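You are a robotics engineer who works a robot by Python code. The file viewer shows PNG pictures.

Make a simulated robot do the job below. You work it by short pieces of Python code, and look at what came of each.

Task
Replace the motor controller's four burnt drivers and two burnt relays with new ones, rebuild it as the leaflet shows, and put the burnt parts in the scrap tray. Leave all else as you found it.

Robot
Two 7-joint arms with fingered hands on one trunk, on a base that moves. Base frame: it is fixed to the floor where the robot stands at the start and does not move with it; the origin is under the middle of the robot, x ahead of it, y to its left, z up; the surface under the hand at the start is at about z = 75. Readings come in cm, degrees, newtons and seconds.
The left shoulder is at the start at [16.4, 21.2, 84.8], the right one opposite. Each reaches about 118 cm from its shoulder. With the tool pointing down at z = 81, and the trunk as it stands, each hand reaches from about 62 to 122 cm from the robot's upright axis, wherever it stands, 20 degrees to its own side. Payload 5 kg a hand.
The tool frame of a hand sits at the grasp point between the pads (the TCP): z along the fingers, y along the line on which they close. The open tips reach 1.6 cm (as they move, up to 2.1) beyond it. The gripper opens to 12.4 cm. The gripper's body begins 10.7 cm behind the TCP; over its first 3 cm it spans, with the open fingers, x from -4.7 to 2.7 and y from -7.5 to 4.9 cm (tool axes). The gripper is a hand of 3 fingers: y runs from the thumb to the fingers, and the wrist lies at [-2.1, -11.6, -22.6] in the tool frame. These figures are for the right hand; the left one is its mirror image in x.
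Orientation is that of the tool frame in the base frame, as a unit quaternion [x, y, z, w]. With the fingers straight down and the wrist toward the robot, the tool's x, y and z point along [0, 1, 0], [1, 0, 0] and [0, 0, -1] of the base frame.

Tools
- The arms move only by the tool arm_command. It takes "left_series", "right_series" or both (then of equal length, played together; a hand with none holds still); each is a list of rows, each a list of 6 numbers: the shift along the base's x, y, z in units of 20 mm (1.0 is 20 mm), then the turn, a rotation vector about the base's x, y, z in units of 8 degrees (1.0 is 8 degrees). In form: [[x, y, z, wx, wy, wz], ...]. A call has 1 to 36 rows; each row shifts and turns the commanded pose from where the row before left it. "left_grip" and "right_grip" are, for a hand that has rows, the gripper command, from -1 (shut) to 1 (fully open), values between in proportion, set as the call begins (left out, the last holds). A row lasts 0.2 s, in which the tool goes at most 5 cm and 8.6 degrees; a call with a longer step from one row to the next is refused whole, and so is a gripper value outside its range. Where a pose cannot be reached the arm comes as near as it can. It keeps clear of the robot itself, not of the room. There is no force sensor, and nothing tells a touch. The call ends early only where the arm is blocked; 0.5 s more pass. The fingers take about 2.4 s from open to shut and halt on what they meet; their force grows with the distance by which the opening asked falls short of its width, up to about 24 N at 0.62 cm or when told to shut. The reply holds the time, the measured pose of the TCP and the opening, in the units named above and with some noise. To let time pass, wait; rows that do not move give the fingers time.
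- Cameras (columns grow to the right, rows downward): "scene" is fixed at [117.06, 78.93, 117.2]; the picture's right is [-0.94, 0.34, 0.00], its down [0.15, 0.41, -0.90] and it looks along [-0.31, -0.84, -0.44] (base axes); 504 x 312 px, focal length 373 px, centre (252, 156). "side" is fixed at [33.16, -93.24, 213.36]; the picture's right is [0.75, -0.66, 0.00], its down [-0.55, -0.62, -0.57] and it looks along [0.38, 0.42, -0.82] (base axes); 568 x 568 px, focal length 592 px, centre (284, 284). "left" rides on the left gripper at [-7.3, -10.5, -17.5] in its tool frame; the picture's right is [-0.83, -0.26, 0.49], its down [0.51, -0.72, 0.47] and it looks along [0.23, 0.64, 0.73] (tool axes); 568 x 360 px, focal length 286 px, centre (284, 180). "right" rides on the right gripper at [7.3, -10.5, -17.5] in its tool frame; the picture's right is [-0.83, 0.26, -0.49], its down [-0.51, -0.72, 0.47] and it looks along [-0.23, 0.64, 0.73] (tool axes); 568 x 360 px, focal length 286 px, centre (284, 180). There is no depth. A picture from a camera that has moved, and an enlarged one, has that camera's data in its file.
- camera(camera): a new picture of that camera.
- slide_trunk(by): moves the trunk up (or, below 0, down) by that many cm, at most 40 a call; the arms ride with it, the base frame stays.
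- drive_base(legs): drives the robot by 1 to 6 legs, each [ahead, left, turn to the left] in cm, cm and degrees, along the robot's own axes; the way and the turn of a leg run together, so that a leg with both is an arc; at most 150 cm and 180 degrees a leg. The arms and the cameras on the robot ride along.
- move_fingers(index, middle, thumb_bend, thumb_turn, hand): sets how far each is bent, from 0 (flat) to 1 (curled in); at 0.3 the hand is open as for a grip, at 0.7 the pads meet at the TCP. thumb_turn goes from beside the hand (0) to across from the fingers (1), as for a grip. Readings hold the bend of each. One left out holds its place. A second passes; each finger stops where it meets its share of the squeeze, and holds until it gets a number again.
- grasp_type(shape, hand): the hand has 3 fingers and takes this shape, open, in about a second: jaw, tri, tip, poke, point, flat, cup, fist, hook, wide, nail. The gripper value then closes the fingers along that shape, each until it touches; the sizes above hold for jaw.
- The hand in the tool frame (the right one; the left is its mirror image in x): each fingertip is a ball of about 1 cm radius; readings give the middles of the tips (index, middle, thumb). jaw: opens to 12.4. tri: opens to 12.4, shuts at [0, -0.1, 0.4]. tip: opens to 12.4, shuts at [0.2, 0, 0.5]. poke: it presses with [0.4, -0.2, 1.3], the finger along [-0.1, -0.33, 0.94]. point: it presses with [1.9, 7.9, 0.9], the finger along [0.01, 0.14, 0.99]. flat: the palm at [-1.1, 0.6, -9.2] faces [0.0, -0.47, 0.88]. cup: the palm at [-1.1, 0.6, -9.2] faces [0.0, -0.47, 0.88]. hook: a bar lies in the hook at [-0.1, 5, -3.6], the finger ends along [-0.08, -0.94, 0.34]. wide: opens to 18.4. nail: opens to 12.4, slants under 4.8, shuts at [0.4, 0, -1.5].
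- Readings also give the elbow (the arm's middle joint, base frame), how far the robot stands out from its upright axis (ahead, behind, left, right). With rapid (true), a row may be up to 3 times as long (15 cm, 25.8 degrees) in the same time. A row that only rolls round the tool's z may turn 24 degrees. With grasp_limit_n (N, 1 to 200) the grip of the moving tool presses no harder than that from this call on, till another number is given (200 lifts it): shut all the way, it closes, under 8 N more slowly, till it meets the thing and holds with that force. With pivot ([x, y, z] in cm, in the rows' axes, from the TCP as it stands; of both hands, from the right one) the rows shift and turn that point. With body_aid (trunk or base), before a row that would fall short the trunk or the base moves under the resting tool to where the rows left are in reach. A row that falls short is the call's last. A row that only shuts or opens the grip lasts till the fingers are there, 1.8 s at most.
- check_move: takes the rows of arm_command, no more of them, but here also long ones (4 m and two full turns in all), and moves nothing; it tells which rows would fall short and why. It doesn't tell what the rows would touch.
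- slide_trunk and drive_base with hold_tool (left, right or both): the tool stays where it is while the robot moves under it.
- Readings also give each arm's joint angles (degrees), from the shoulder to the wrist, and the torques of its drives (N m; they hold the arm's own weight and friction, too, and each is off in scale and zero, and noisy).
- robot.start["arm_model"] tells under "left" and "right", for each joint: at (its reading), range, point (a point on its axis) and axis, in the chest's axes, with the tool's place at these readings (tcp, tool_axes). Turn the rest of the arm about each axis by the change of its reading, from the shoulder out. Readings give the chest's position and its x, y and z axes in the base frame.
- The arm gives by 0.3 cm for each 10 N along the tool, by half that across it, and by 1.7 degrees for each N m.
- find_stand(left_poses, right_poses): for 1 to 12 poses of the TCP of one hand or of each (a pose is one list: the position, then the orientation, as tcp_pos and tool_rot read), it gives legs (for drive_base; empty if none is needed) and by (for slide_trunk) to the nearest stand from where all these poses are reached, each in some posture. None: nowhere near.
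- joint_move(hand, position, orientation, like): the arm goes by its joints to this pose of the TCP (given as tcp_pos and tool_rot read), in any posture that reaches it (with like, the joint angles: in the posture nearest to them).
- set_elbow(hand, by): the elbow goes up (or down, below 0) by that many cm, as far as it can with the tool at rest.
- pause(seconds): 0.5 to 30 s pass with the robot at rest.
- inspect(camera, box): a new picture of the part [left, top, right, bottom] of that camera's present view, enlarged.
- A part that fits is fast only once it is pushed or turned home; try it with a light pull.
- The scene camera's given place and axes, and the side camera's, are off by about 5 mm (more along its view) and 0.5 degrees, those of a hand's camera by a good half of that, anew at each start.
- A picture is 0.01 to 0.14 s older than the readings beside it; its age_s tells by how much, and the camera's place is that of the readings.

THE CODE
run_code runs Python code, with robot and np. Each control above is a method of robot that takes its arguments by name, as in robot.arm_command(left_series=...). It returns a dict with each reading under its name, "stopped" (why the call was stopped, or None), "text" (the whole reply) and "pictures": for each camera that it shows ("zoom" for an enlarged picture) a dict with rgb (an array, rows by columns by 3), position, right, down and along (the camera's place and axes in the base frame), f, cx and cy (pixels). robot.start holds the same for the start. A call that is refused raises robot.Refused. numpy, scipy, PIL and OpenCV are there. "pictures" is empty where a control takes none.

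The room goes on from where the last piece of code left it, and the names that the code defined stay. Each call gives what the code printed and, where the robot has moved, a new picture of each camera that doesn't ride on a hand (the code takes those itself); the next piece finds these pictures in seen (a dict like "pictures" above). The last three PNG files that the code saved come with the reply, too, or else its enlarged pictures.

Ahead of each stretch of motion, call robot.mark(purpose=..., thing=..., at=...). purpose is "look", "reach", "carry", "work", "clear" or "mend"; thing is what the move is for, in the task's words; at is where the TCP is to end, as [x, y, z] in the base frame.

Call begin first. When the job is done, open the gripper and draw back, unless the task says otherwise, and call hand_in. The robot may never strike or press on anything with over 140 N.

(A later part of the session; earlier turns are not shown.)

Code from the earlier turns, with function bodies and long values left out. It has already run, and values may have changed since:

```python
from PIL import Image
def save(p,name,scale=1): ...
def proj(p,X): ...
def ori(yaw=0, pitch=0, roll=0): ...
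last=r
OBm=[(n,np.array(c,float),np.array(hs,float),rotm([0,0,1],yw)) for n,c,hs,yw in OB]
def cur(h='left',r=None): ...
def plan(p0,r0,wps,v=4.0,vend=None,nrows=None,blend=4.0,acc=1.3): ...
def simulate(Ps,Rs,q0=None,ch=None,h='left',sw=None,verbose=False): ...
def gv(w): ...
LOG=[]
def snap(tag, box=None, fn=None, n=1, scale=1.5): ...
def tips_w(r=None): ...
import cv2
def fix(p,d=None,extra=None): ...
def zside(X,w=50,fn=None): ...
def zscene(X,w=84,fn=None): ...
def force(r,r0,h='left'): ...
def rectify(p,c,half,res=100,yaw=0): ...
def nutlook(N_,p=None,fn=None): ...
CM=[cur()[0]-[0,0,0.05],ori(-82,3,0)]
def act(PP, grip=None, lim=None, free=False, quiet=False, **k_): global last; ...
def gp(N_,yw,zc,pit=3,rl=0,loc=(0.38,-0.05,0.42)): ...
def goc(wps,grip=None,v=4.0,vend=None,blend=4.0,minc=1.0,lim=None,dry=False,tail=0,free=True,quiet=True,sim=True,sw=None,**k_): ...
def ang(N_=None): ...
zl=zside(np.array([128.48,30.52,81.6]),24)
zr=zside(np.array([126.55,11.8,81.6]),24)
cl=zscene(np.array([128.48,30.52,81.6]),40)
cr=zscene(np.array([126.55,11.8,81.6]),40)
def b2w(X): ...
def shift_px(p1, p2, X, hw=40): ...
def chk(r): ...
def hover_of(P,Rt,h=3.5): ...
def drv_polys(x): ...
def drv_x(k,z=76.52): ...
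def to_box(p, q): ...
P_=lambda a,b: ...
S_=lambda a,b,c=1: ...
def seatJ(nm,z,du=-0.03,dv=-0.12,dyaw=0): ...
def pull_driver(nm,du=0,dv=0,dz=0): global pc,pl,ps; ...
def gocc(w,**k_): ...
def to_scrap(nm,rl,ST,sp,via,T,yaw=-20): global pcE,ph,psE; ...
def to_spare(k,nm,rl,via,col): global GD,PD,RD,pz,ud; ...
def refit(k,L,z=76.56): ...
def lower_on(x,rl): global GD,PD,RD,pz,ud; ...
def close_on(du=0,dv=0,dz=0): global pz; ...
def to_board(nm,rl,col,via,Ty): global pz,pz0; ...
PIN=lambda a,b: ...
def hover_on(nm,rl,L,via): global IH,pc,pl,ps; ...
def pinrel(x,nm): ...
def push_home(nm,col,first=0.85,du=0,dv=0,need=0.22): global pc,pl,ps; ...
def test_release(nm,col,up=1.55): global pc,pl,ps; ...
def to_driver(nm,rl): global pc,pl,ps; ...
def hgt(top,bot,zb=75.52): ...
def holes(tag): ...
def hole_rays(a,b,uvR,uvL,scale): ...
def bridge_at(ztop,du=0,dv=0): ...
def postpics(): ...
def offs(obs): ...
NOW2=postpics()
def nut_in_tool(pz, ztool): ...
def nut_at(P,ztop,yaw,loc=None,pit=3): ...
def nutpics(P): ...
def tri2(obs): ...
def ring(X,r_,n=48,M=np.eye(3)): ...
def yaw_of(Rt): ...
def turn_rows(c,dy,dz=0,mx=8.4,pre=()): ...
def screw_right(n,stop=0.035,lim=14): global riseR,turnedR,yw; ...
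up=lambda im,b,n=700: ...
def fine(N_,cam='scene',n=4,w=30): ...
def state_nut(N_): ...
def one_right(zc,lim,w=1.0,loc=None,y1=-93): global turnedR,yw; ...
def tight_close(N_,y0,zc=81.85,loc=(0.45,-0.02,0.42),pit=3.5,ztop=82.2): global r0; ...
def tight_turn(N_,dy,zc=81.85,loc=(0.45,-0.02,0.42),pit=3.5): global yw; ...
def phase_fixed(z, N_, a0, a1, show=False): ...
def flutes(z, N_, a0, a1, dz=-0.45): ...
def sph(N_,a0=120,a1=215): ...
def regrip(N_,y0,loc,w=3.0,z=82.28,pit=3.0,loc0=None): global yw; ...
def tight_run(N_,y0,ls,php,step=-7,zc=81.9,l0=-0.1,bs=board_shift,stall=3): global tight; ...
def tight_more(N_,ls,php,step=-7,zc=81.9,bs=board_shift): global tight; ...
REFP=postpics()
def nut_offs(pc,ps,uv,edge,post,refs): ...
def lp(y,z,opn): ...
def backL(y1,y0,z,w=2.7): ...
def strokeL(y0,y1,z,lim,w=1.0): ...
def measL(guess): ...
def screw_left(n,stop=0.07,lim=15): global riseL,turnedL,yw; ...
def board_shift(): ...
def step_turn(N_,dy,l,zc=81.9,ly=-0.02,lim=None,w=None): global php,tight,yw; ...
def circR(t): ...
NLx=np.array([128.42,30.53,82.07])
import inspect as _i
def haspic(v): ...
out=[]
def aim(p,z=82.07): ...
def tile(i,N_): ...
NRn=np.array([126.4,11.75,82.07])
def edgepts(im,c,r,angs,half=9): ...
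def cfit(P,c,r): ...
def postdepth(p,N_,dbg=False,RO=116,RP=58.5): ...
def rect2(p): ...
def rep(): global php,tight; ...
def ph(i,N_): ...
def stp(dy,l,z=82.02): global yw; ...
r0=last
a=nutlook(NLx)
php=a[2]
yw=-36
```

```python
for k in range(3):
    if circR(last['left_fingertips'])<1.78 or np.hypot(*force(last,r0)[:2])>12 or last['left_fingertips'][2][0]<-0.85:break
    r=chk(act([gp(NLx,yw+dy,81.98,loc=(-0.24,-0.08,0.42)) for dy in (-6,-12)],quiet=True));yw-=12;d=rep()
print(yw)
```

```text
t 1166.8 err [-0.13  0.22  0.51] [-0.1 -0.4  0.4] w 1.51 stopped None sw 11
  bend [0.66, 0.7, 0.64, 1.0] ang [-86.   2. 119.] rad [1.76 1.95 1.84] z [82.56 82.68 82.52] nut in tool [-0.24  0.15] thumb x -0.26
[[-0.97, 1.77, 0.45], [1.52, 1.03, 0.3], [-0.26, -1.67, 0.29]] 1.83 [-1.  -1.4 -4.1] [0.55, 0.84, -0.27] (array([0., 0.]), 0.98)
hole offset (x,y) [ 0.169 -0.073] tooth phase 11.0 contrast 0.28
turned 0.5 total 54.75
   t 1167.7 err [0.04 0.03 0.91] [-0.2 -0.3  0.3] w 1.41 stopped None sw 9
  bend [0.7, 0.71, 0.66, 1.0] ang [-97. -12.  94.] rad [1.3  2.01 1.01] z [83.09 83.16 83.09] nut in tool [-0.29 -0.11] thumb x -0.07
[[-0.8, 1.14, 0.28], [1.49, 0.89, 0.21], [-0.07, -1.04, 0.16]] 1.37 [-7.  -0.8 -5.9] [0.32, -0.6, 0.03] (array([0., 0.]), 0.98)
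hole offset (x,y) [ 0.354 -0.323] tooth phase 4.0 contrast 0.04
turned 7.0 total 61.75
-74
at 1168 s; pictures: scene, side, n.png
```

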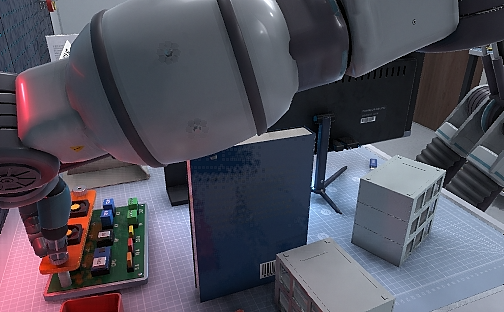

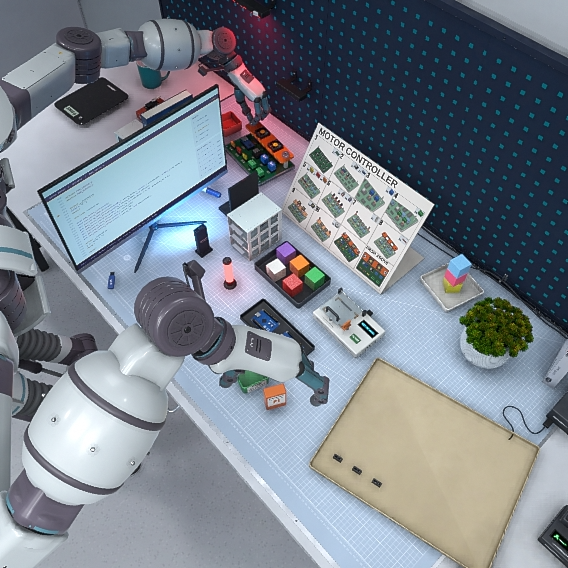

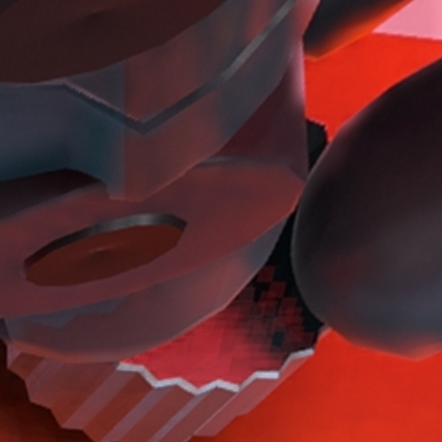

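```python
p,Rt=cur();CM[0]=np.array([CM[0][0],CM[0][1],p[2]-0.3])
tg=gp(NLx+[-1.2,0,0],-60,86.0,loc=(0.0,0,0.42))
robot.mark(purpose='clear',thing='left thumb nut',at=[float(x) for x in tg[0]])
PP=[gp(NLx,-74,83.2,loc=(-0.2,0,0.42)),gp(NLx+[-0.1,0,0],-72,84.0,loc=(-0.1,0,0.42)),gp(NLx+[-0.6,0,0],-66,85.2,loc=(0,0,0.42)),tg]
r=chk(act(PP,grip=gv(3.0),free=True,quiet=True));yw=-60
a=nutlook(NLx)
print(fine(NLx,'scene',w=34),fine(NLx,'scene',w=35),board_shift())
ims=[cv2.resize(np.asarray(p_['rgb']),(int(p_['rgb'].shape[1]*360/p_['rgb'].shape[0]),360)) for p_ in REFP]
Image.fromarray(np.hstack(ims)).save('a.png')
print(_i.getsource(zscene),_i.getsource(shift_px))
```

```text
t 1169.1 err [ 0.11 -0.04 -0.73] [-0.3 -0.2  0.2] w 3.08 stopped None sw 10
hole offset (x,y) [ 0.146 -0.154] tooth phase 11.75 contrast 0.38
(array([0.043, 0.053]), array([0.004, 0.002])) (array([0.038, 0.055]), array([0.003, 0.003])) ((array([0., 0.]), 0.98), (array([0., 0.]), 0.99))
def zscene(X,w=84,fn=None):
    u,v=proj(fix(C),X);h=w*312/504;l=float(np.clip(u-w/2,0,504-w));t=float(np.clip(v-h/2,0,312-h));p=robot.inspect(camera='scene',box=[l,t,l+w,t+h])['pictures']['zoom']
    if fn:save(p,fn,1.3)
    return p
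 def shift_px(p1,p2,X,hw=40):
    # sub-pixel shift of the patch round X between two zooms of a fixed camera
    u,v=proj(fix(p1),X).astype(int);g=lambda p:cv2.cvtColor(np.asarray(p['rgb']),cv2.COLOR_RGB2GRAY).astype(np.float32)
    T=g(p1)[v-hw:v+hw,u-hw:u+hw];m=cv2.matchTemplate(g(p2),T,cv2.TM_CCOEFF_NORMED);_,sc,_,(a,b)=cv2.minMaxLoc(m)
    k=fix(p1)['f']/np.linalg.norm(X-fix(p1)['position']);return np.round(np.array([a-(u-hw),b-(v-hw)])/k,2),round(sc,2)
at 1169 s; pictures: scene, side, a.png
```

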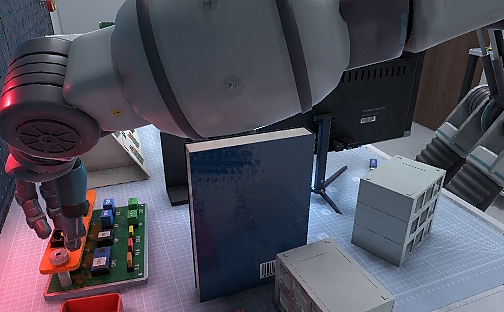

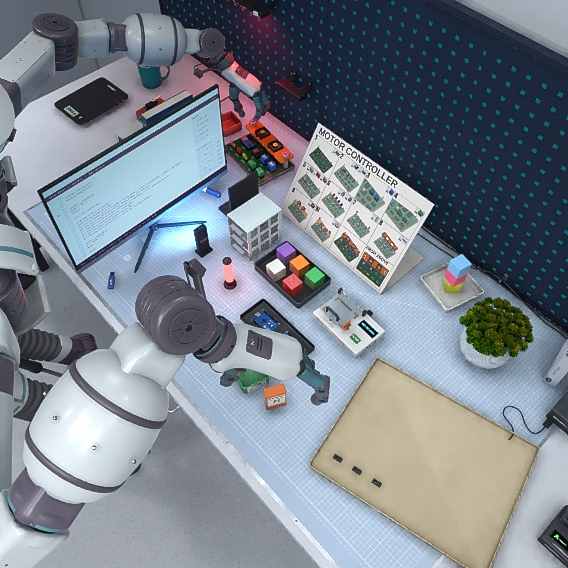

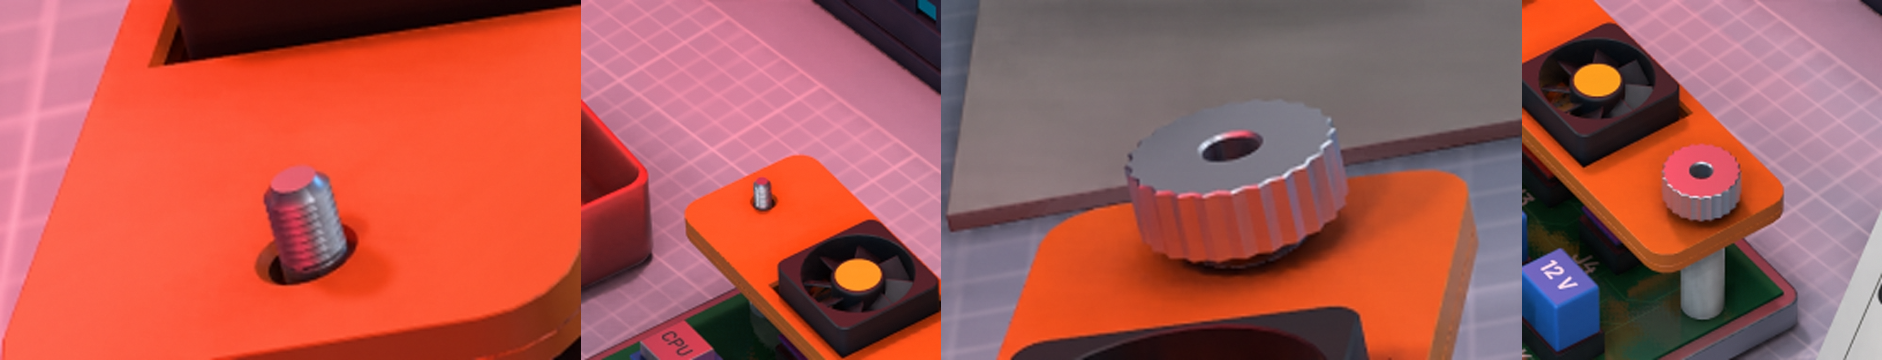

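```python
def samezoom(p,cam='scene'):
    base=373. if cam=='scene' else 592.;c0=(252,156) if cam=='scene' else (284,284)
    k=p['f']/base;h,w_=p['rgb'].shape[:2]
    l=c0[0]-p['cx']/k;t=c0[1]-p['cy']/k
    return robot.inspect(camera=cam,box=[float(l),float(t),float(l+w_/k),float(t+h/k)])['pictures']['zoom']
ncl=samezoom(cl);ncr=samezoom(cr);nR=samezoom(REFP[2])
for a_,b_ in ((cl,ncl),(cr,ncr),(REFP[2],nR)):print(a_['f'],a_['cx'],a_['cy'],'|',b_['f'],b_['cx'],b_['cy'])
Image.fromarray(np.vstack([np.hstack([cl['rgb'],cr['rgb'],REFP[2]['rgb']]),np.hstack([ncl['rgb'],ncr['rgb'],nR['rgb']])])).save('a.png')
```

```text
4698.1 2685.1 -1110.9 | 4690.9 2682.6 -1109.6
4690.9 2419.6 -281.8 | 4686.4 2418.2 -281.4
4690.9 2420.9 -280.5 | 4686.4 2419.5 -280.1
at 1169 s; pictures: a.png
```

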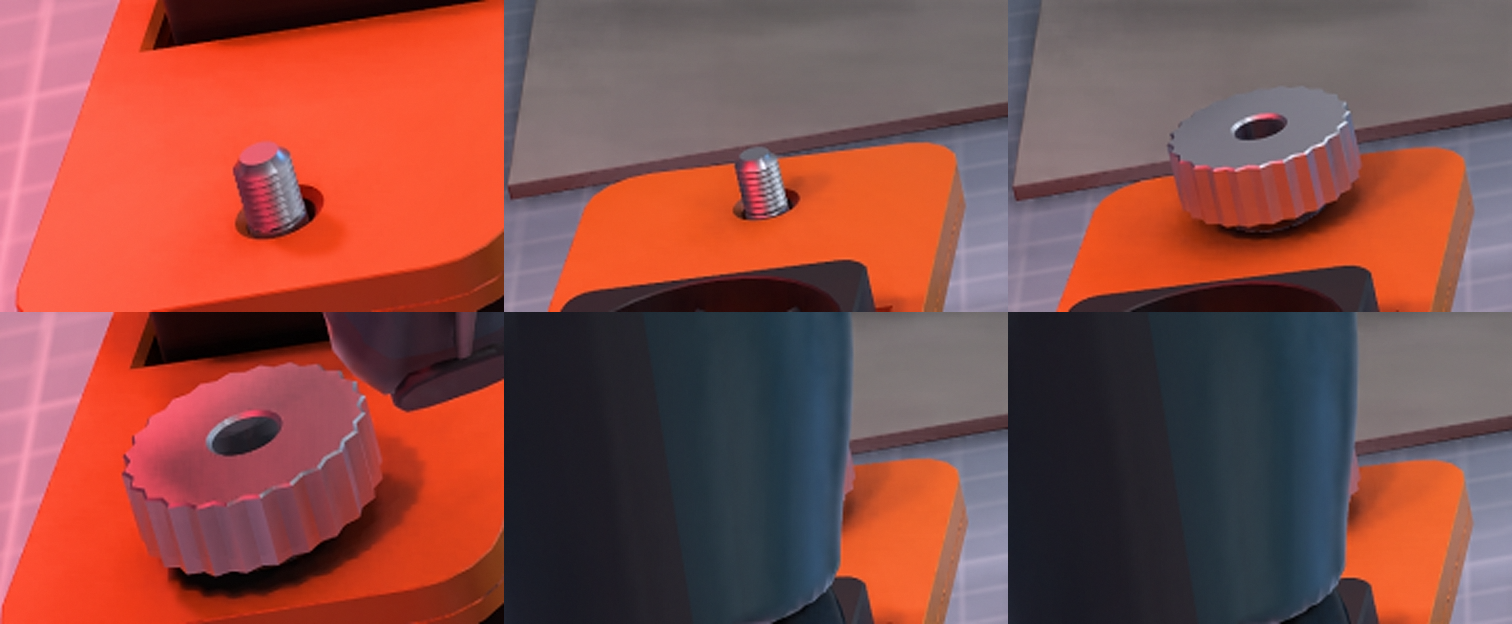

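```python
T=[];seenid=set()
for k,v in out:
    if abs(v['position'][0]-117)<1 and abs(v['position'][1]-79)<1 and v['f']>1200 and id(v['rgb']) not in seenid:
        seenid.add(id(v['rgb']))
        try:
            u_,v_=proj(fix(v),NLx)
        except Exception as e:continue
        h,w_=v['rgb'].shape[:2]
        if 10<u_<w_-10 and 10<v_<h-10:
            s=v['f']/60.6*2.6;M=np.array([[190/(2*s),0,95-u_*190/(2*s)],[0,190/(2*s),80-v_*190/(2*s)]])
            t=cv2.warpAffine(np.asarray(v['rgb']),M,(190,190));cv2.putText(t,f"{k} {v['f']:.0f}",(3,185),0,0.5,(255,255,0),1);T.append(t)
print(len(T))
while len(T)%10:T.append(np.zeros_like(T[0]))
Image.fromarray(np.vstack([np.hstack(T[i:i+10]) for i in range(0,len(T),10)])).save('a.png')
```

```text
26
at 1169 s; pictures: a.png
```

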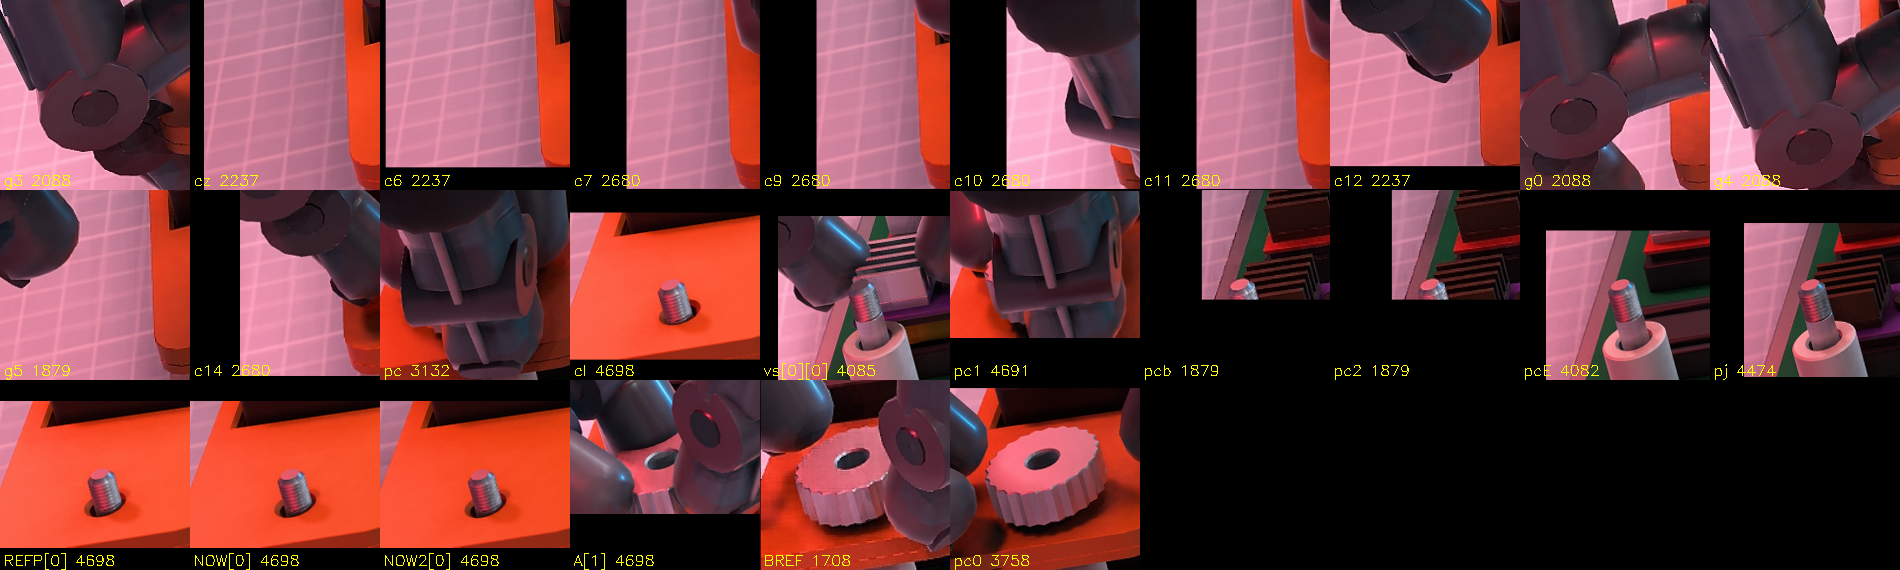

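```python
def crops(N_,camx,fmin,half=1.9):
    T=[];seenid=set()
    for k,v in out:
        if abs(v['position'][0]-camx)<1 and v['position'][2]>116 and v['f']>fmin and id(v['rgb']) not in seenid and abs(abs(v['position'][1])-(79 if camx>100 else 93.5))<1.2:
            seenid.add(id(v['rgb']))
            try:u_,v_=proj(fix(v),N_)
            except Exception as e:continue
            h,w_=v['rgb'].shape[:2]
            if 10<u_<w_-10 and 10<v_<h-10:
                s=v['f']/np.linalg.norm(np.array(v['position'])-N_)*half;M=np.array([[75/s,0,75-u_*75/s],[0,75/s,65-v_*75/s]])
                t=cv2.warpAffine(np.asarray(v['rgb']),M,(150,150));cv2.putText(t,f"{k} {v['f']:.0f}",(3,145),0,0.42,(255,255,0),1);T.append(t)
    while len(T)%12:T.append(np.zeros((150,150,3),np.uint8))
    return np.vstack([np.hstack(T[i:i+12]) for i in range(0,len(T),12)])
bar=np.full((6,1800,3),255,np.uint8)
Image.fromarray(np.vstack([crops(NRn,117,1500),bar,crops(NRn,33,3000),bar,crops(NLx,33,3000)])).save('a.png')
```

```text
at 1169 s; pictures: a.png
```

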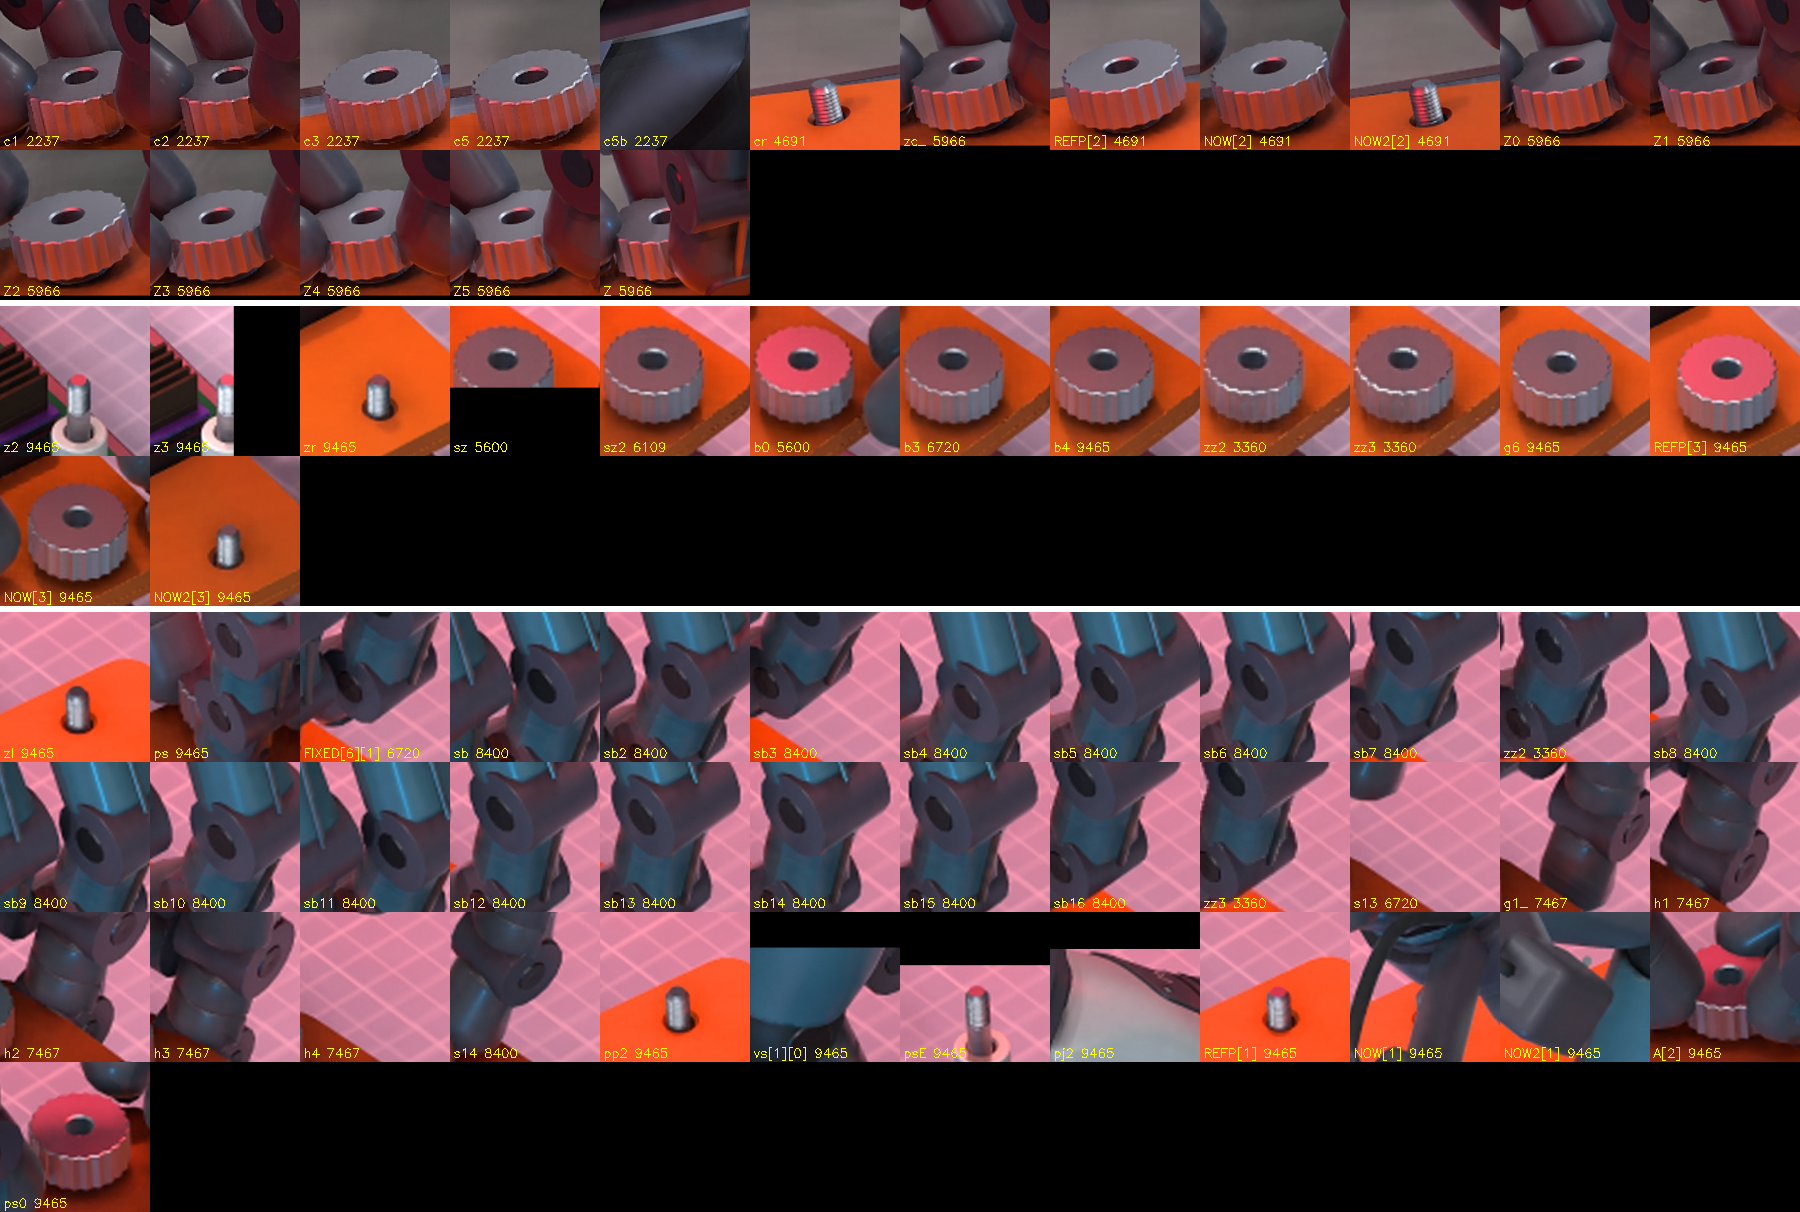

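```python
def circ(p,c,r,half=0.09,res=300,angs=np.radians(np.arange(0,360,4)),it=3,search=0.25):
    p=fix(p);c=np.array(c,float)
    H=r+0.45;im=rectify(p,c,H,res);n=im.shape[0];c0=np.array([n/2-.5]*2)
    g=cv2.GaussianBlur(im.astype(np.float32),(0,0),3);m=np.sqrt(np.sqrt((cv2.Sobel(g,cv2.CV_32F,1,0)**2+cv2.Sobel(g,cv2.CV_32F,0,1)**2).sum(2)))
    sc=lambda v:cv2.remap(m,(v[0]+r*res*np.cos(angs)).astype(np.float32)[None],(v[1]+r*res*np.sin(angs)).astype(np.float32)[None],cv2.INTER_CUBIC).mean()
    S=int(search*res);best=max(((sc(c0+[a,b]),a,b) for a in range(-S,S+1,3) for b in range(-S,S+1,3)))
    v=c0+best[1:];best=max(((sc(v+[a,b]),a,b) for a in np.arange(-3,3.1,.5) for b in np.arange(-3,3.1,.5)));v=v+best[1:]
    X=c+[-(v[1]-c0[1])/res,-(v[0]-c0[0])/res,0]
    im=im.copy();cv2.circle(im,tuple(np.round(v*16).astype(int).tolist()),int(r*res*16),(0,255,0),1,cv2.LINE_AA,4)
    return np.array(p['position']),X,cv2.resize(im,(300,300))
def tri2(rays):
    A=np.zeros((3,3));b=np.zeros(3)
    for O,X in rays:
        d=(X-O)/np.linalg.norm(X-O);M=np.eye(3)-np.outer(d,d);A+=M;b+=M@O
    return np.linalg.solve(A,b)
T=[]
def meas(ps,c,r,**k):
    rays=[]
    for p in ps:
        O,X,im=circ(p,c,r,**k);rays.append((O,X));T.append(im)
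    return tri2(rays)
nR0=meas([REFP[2],REFP[3]],[126.5,11.8,82.07],0.385)
pR1=meas([NOW2[2],NOW2[3]],[126.45,11.75,81.6],0.18)
pR2=meas([cr,zr],[126.45,11.75,81.6],0.18)
pL1=meas([REFP[0],REFP[1]],[128.43,30.5,81.6],0.18)
pL2=meas([cl,zl],[128.43,30.5,81.6],0.18)
sN=[zscene(NLx,w=40),zside(NLx,w=36)]
nL=meas(sN,NLx,0.385)
for k in 'nR0 pR1 pR2 pL1 pL2 nL'.split():print(k,globals()[k].round(3))
Image.fromarray(np.vstack([np.hstack(T[0::2]),np.hstack(T[1::2])])).save('a.png')
```

```text
nR0 [126.484  11.77   82.099]
pR1 [126.412  11.736  81.435]
pR2 [126.354  11.674  81.409]
pL1 [128.294  30.503  81.416]
pL2 [128.364  30.578  81.535]
nL [128.497  30.487  82.084]
at 1169 s; pictures: a.png
```

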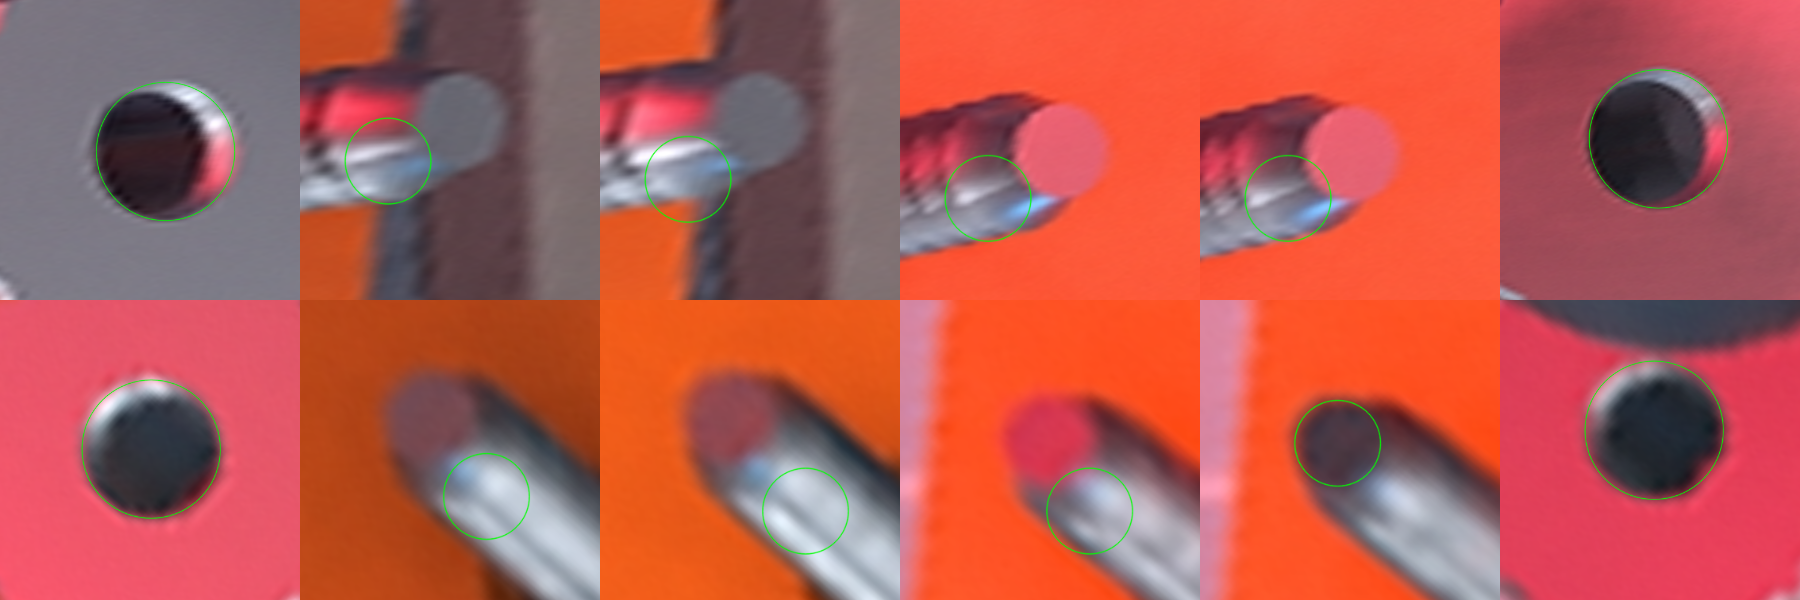

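```python
def yawof(i):
    y_=LOG[i]['tool'][1].apply([0,1,0]);return np.degrees(np.arctan2(y_[1],y_[0]))+3
for i in range(506,len(LOG)):
    if LOG[i]['tag']=='N':
        try:
            o=postdepth(LOG[i],NLx);print(i,'yaw %.0f'%yawof(i),'z %.1f'%LOG[i]['tool'][0][2],np.round(o,3).tolist())
        except Exception as e:print(i,'x')
D=[]
for k in range(4):
    a=nutlook(NLx);o=postdepth(a[0],NLx,True);D.append(o[0]);print(np.round(o[:4],3))
Image.fromarray(o[4]).save('a.png')
```

```text
507 yaw -25 z 82.6 [0.477, 0.001, 0.355, 0.239]
509 yaw -25 z 82.7 [0.479, 0.002, 0.807, 0.416]
511 yaw -37 z 82.5 [0.475, 0.002, 0.456, 0.26]
513 yaw -45 z 82.5 [0.485, 0.001, 0.579, 0.31]
515 yaw -83 z 82.5 [0.703, 0.04, 0.222, 0.444]
517 yaw -25 z 82.8 [0.471, 0.0, 0.572, 0.253]
519 yaw -39 z 82.3 [0.293, 0.031, 0.665, 0.879]
521 yaw -25 z 82.8 [0.468, 0.002, 0.425, 0.348]
523 yaw -25 z 82.4 [0.47, 0.0, 0.549, 0.348]
525 yaw -19 z 82.7 [0.473, 0.002, 0.284, 0.428]
527 yaw -19 z 82.8 [0.481, 0.001, 0.244, 0.264]
529 yaw -33 z 82.6 [0.482, 0.001, 0.235, 0.272]
531 yaw -45 z 82.6 [0.479, 0.005, 0.338, 0.304]
533 yaw -51 z 82.5 [0.478, 0.001, 0.423, 0.369]
535 yaw -59 z 82.6 [0.48, 0.003, 0.341, 0.953]
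537 yaw -71 z 82.6 [0.716, 0.062, 0.32, 1.086]
539 yaw -84 z 82.5 [0.698, 0.042, 0.394, 0.596]
541 yaw -19 z 82.8 [0.467, 0.001, 0.358, 0.486]
543 yaw -32 z 82.5 [0.478, -0.001, 0.248, 0.241]
545 yaw -39 z 82.5 [0.475, 0.0, 0.348, 0.248]
547 yaw -47 z 82.5 [0.475, -0.002, 0.502, 0.346]
549 yaw -54 z 82.4 [0.473, 0.004, 0.188, 0.33]
551 yaw -19 z 82.7 [0.463, 0.002, 0.273, 0.276]
553 yaw -33 z 82.5 [0.476, -0.0, 0.208, 0.415]
555 yaw -40 z 82.6 [0.474, -0.001, 0.317, 0.231]
557 yaw -47 z 82.8 [0.475, 0.0, 0.268, 0.385]
559 yaw -59 z 82.9 [0.48, 0.005, 0.369, 0.444]
561 yaw -71 z 83.3 [0.378, -0.038, 0.72, 1.187]
563 yaw -57 z 85.7 [0.36, 0.068, 0.746, 0.538]
hole offset (x,y) [ 0.146 -0.154] tooth phase 11.75 contrast 0.39
[0.367 0.065 0.677 0.727]
hole offset (x,y) [ 0.146 -0.154] tooth phase 11.75 contrast 0.38
[0.348 0.078 0.634 0.503]
hole offset (x,y) [ 0.146 -0.154] tooth phase 11.75 contrast 0.38
[0.36  0.07  0.507 0.47 ]
hole offset (x,y) [ 0.146 -0.154] tooth phase 11.75 contrast 0.38
[0.347 0.079 0.646 0.747]
at 1169 s; pictures: a.png
```

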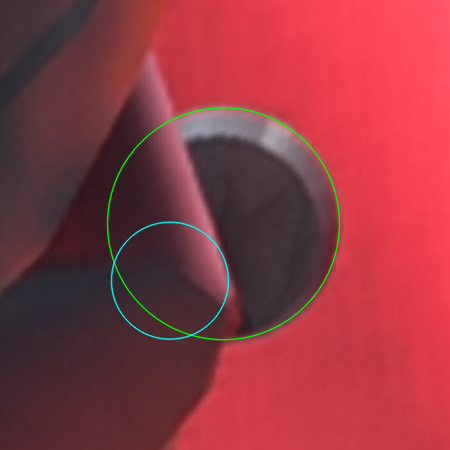

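```python
W=[(np.array([125.6,29.0,92.0]),ori(-45,3,0)),(np.array([124,27,100.]),ori(-30,3,0)),(np.array([122.8,26,114.]),ori(-15,3,0))]
rows=goc(W,dry=True)
```

```text
plan 11 rows; min clearance ((3.5, 'lamp1', 'hand'), 1, 0.0) ik err 0.0 q end [ 133.   68. -101.   95.   76.  -60.   34.]
at 1169 s; pictures: none, as the robot has not moved
```

```python
robot.mark(purpose='clear',thing='motor controller',at=[122.8,26,114.])
W=[(np.array([125.6,29.0,92.0]),ori(-48,3,0)),(np.array([124,27,100.]),ori(-35,3,0)),(np.array([122.8,26,114.]),ori(-20,3,0))]
rows,Ps,Rs=plan(CM[0],CM[1],W,v=4.0,vend=None,blend=4.0)
q,c,e=simulate(Ps,Rs,verbose=True)
print([ (n,np.round(c_,1).tolist(),np.round(h_,1).tolist()) for n,c_,h_,Rm in OBm if 'lamp' in n or 'mon' in n or 'peg' in n or 'book' in n])
```

```text
1 [126.914  30.224  87.348] [105.  61. -96.  66. 123. -44. -52.] 0.0 10 [(3.5, 'lamp1', 'hand'), (4.2, 'book', 'cam')]
2 [126.297  29.648  89.538] [108.  63. -98.  71. 118. -42. -42.] 0.0 10 [(3.9, 'lamp1', 'hand'), (6.0, 'book', 'cam')]
3 [125.492  28.827  92.714] [ 113.   66. -101.   78.  109.  -40.  -27.] 0.0 10 [(4.7, 'lamp1', 'hand'), (9.1, 'book', 'thumb')]
4 [124.765  27.956  96.176] [ 118.   67. -103.   83.  100.  -40.  -12.] 0.0 9 [(6.6, 'lamp1', 'hand'), (8.4, 'lamp2', 'hand')]
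5 [124.157  27.226  99.681] [ 121.   68. -104.   87.   92.  -42.    1.] 0.0 7 [(7.9, 'lamp2', 'hand'), (8.5, 'monitor', 'cam')]
6 [123.725  26.773 103.255] [ 125.   69. -103.   90.   87.  -46.   10.] 0.0 6 [(7.4, 'lamp2', 'hand'), (8.2, 'monitor', 'cam')]
7 [123.428  26.523 106.678] [ 128.   69. -103.   92.   84.  -50.   16.] 0.0 4 [(7.4, 'lamp2', 'hand'), (9.3, 'monitor', 'cam')]
8 [123.188  26.323 109.474] [ 130.   69. -102.   93.   82.  -53.   21.] 0.0 3 [(7.6, 'lamp2', 'hand'), (10.7, 'monitor', 'upper')]
9 [123.003  26.17  111.626] [ 131.   69. -102.   93.   81.  -55.   24.] 0.0 2 [(7.9, 'lamp2', 'hand'), (10.7, 'monitor', 'upper')]
10 [122.874  26.062 113.135] [ 133.   68. -102.   94.   80.  -57.   26.] 0.0 1 [(8.3, 'lamp2', 'hand'), (10.7, 'monitor', 'upper')]
11 [122.8  26.  114. ] [ 133.   68. -101.   94.   80.  -58.   27.] 0.0 1 [(8.6, 'lamp2', 'hand'), (10.7, 'monitor', 'upper')]
[('monitor', [79.9, 14.9, 98.5], [27.3, 0.6, 16.5]), ('book', [102.3, 37.9, 86.6], [8.6, 1.6, 11.7]), ('lamp1', [138.5, 20.6, 96.5], [3.3, 5.6, 2.2]), ('lamp2', [138.3, 39.5, 116.0], [3.3, 8.0, 2.5]), ('gbook', [132.0, -90.0, 88.0], [8.0, 3.5, 13.0])]
at 1169 s; pictures: none, as the robot has not moved
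```

```python
r=gocc(W,grip=1.0,lim=200)
print(last['left_grip_width'],last['left_tcp_pos'])
zs=zside(b2w([0,0,78]),w=84);zc2=zscene(b2w([0,0,78]),w=170)
full=snap('full')
a_=cv2.resize(np.asarray(zs['rgb']),(900,900),interpolation=cv2.INTER_CUBIC);b_=cv2.resize(np.asarray(zc2['rgb']),(1008,624),interpolation=cv2.INTER_CUBIC)
im=np.zeros((900,1908,3),np.uint8);im[:,:900]=a_;im[:624,900:]=b_
Image.fromarray(im).save('a.png');save(full,'b.png',2)
```

```text
plan 11 rows; min clearance ((3.5, 'lamp1', 'hand'), 1, 0.0) ik err 0.0 q end [ 133.   68. -101.   94.   80.  -58.   27.]
t 1171.8 stopped None | tcp [122.81  26.01 113.62] yaw -20.3 z [ 0.05  -0.016 -0.999] | w 12.02 q [137.5, 67.9, -107.5, 93.8, 80.9, -55.9, 27.4] sw 4 [(8.5, 'lamp2', 'hand'), (10.8, 'monitor', 'upper')]
   tips [[-0.91, 7.16, 0.43], [1.64, 7.19, 0.51], [-0.04, -7.34, 0.29]] tq [30.35, -12.2, 18.04, -0.06, -0.4, 1.18, 0.3] base [31.65, 6.82, -17.9] chest [36.09, 5.41, 126.76]
   t 1171.8 err [ 0.01  0.01 -0.38] [ 0.1 -0.1 -0.3] w 12.02 stopped None sw 4
12.02 [122.81, 26.01, 113.62]
at 1172 s; pictures: scene, side, a.png, b.png
```

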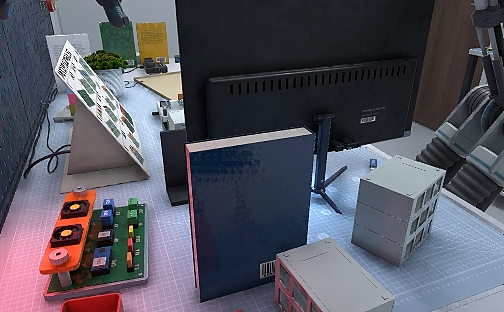

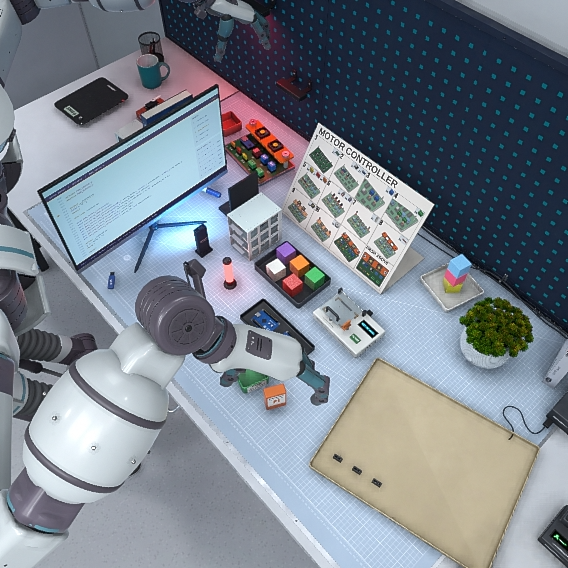

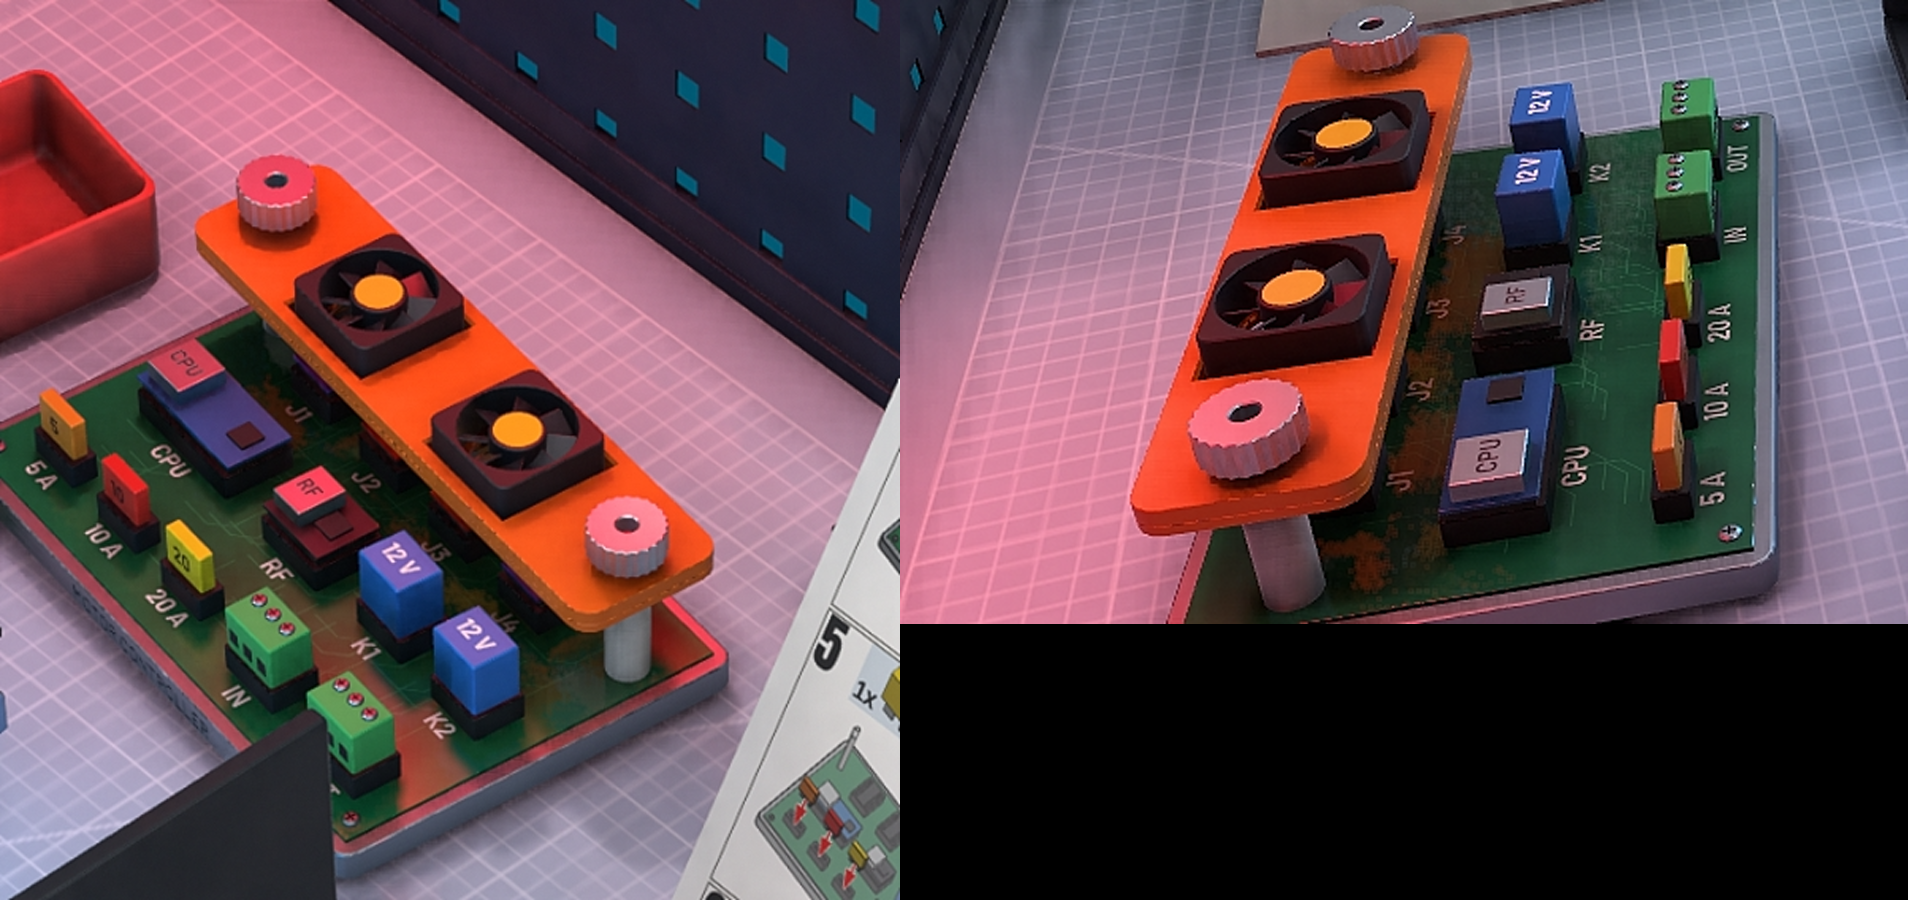

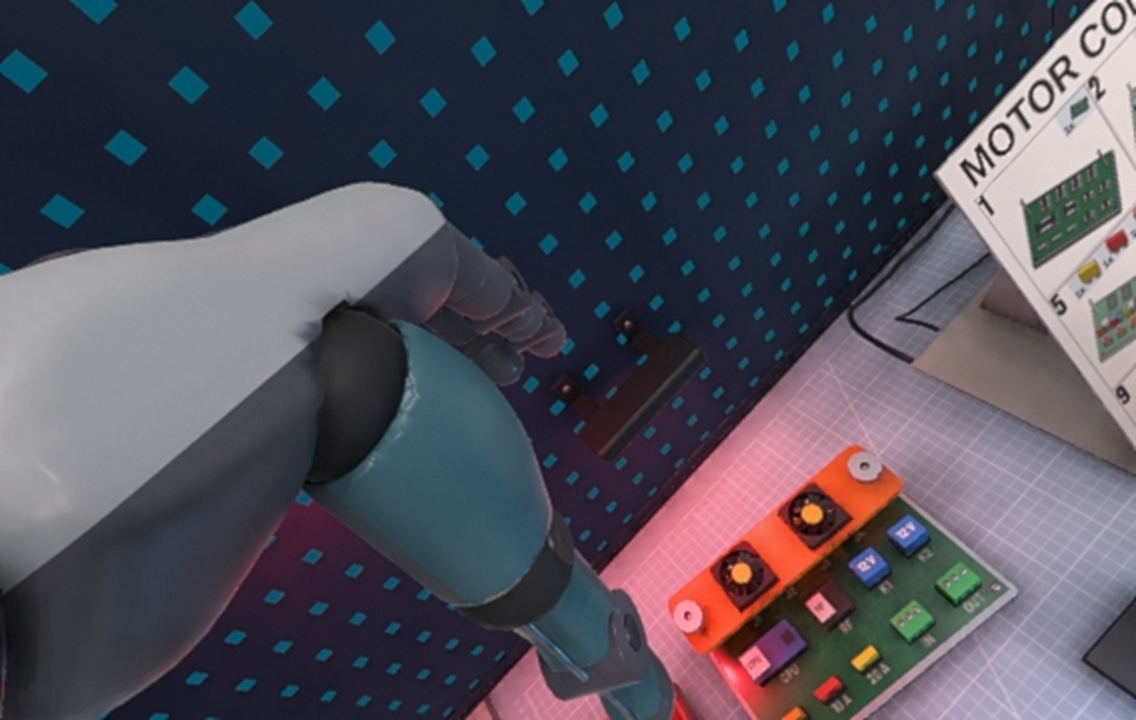

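```python
T=[]
nR1=meas([zscene([126.5,11.8,82.07],w=40),zside([126.5,11.8,82.07],w=36)],[126.5,11.8,82.07],0.385)
nL1=meas([zscene(NLx,w=40),zside(NLx,w=36)],NLx,0.385)
print('right nut first',nR0.round(3),'now',nR1.round(3),'left now',nL1.round(3))
s0=robot.start['pictures'];n_s=robot.camera(camera='side')['pictures']['side'];n_c=robot.camera(camera='scene')['pictures']['scene']
up=lambda p,k:cv2.resize(np.asarray(p['rgb']),None,fx=k,fy=k,interpolation=cv2.INTER_CUBIC)
Image.fromarray(np.hstack([up(s0['side'],1.7),up(n_s,1.7)])).save('a.png')
Image.fromarray(np.hstack([up(s0['scene'],1.9),up(n_c,1.9)])).save('b.png')
t1=robot.inspect(camera='side',box=[195,92,259,156])['pictures']['zoom'];t2=robot.inspect(camera='scene',box=[45,262,126,312])['pictures']['zoom']
t3=robot.inspect(camera='side',box=[220,280,330,390])['pictures']['zoom']
Image.fromarray(np.hstack([t1['rgb'],cv2.resize(np.asarray(t2['rgb']),(800,568)),t3['rgb']])).save('c.png')
```

```text
right nut first [126.484  11.77   82.099] now [126.488  11.786  82.101] left now [128.5    30.485  82.083]
at 1172 s; pictures: a.png, b.png, c.png
```

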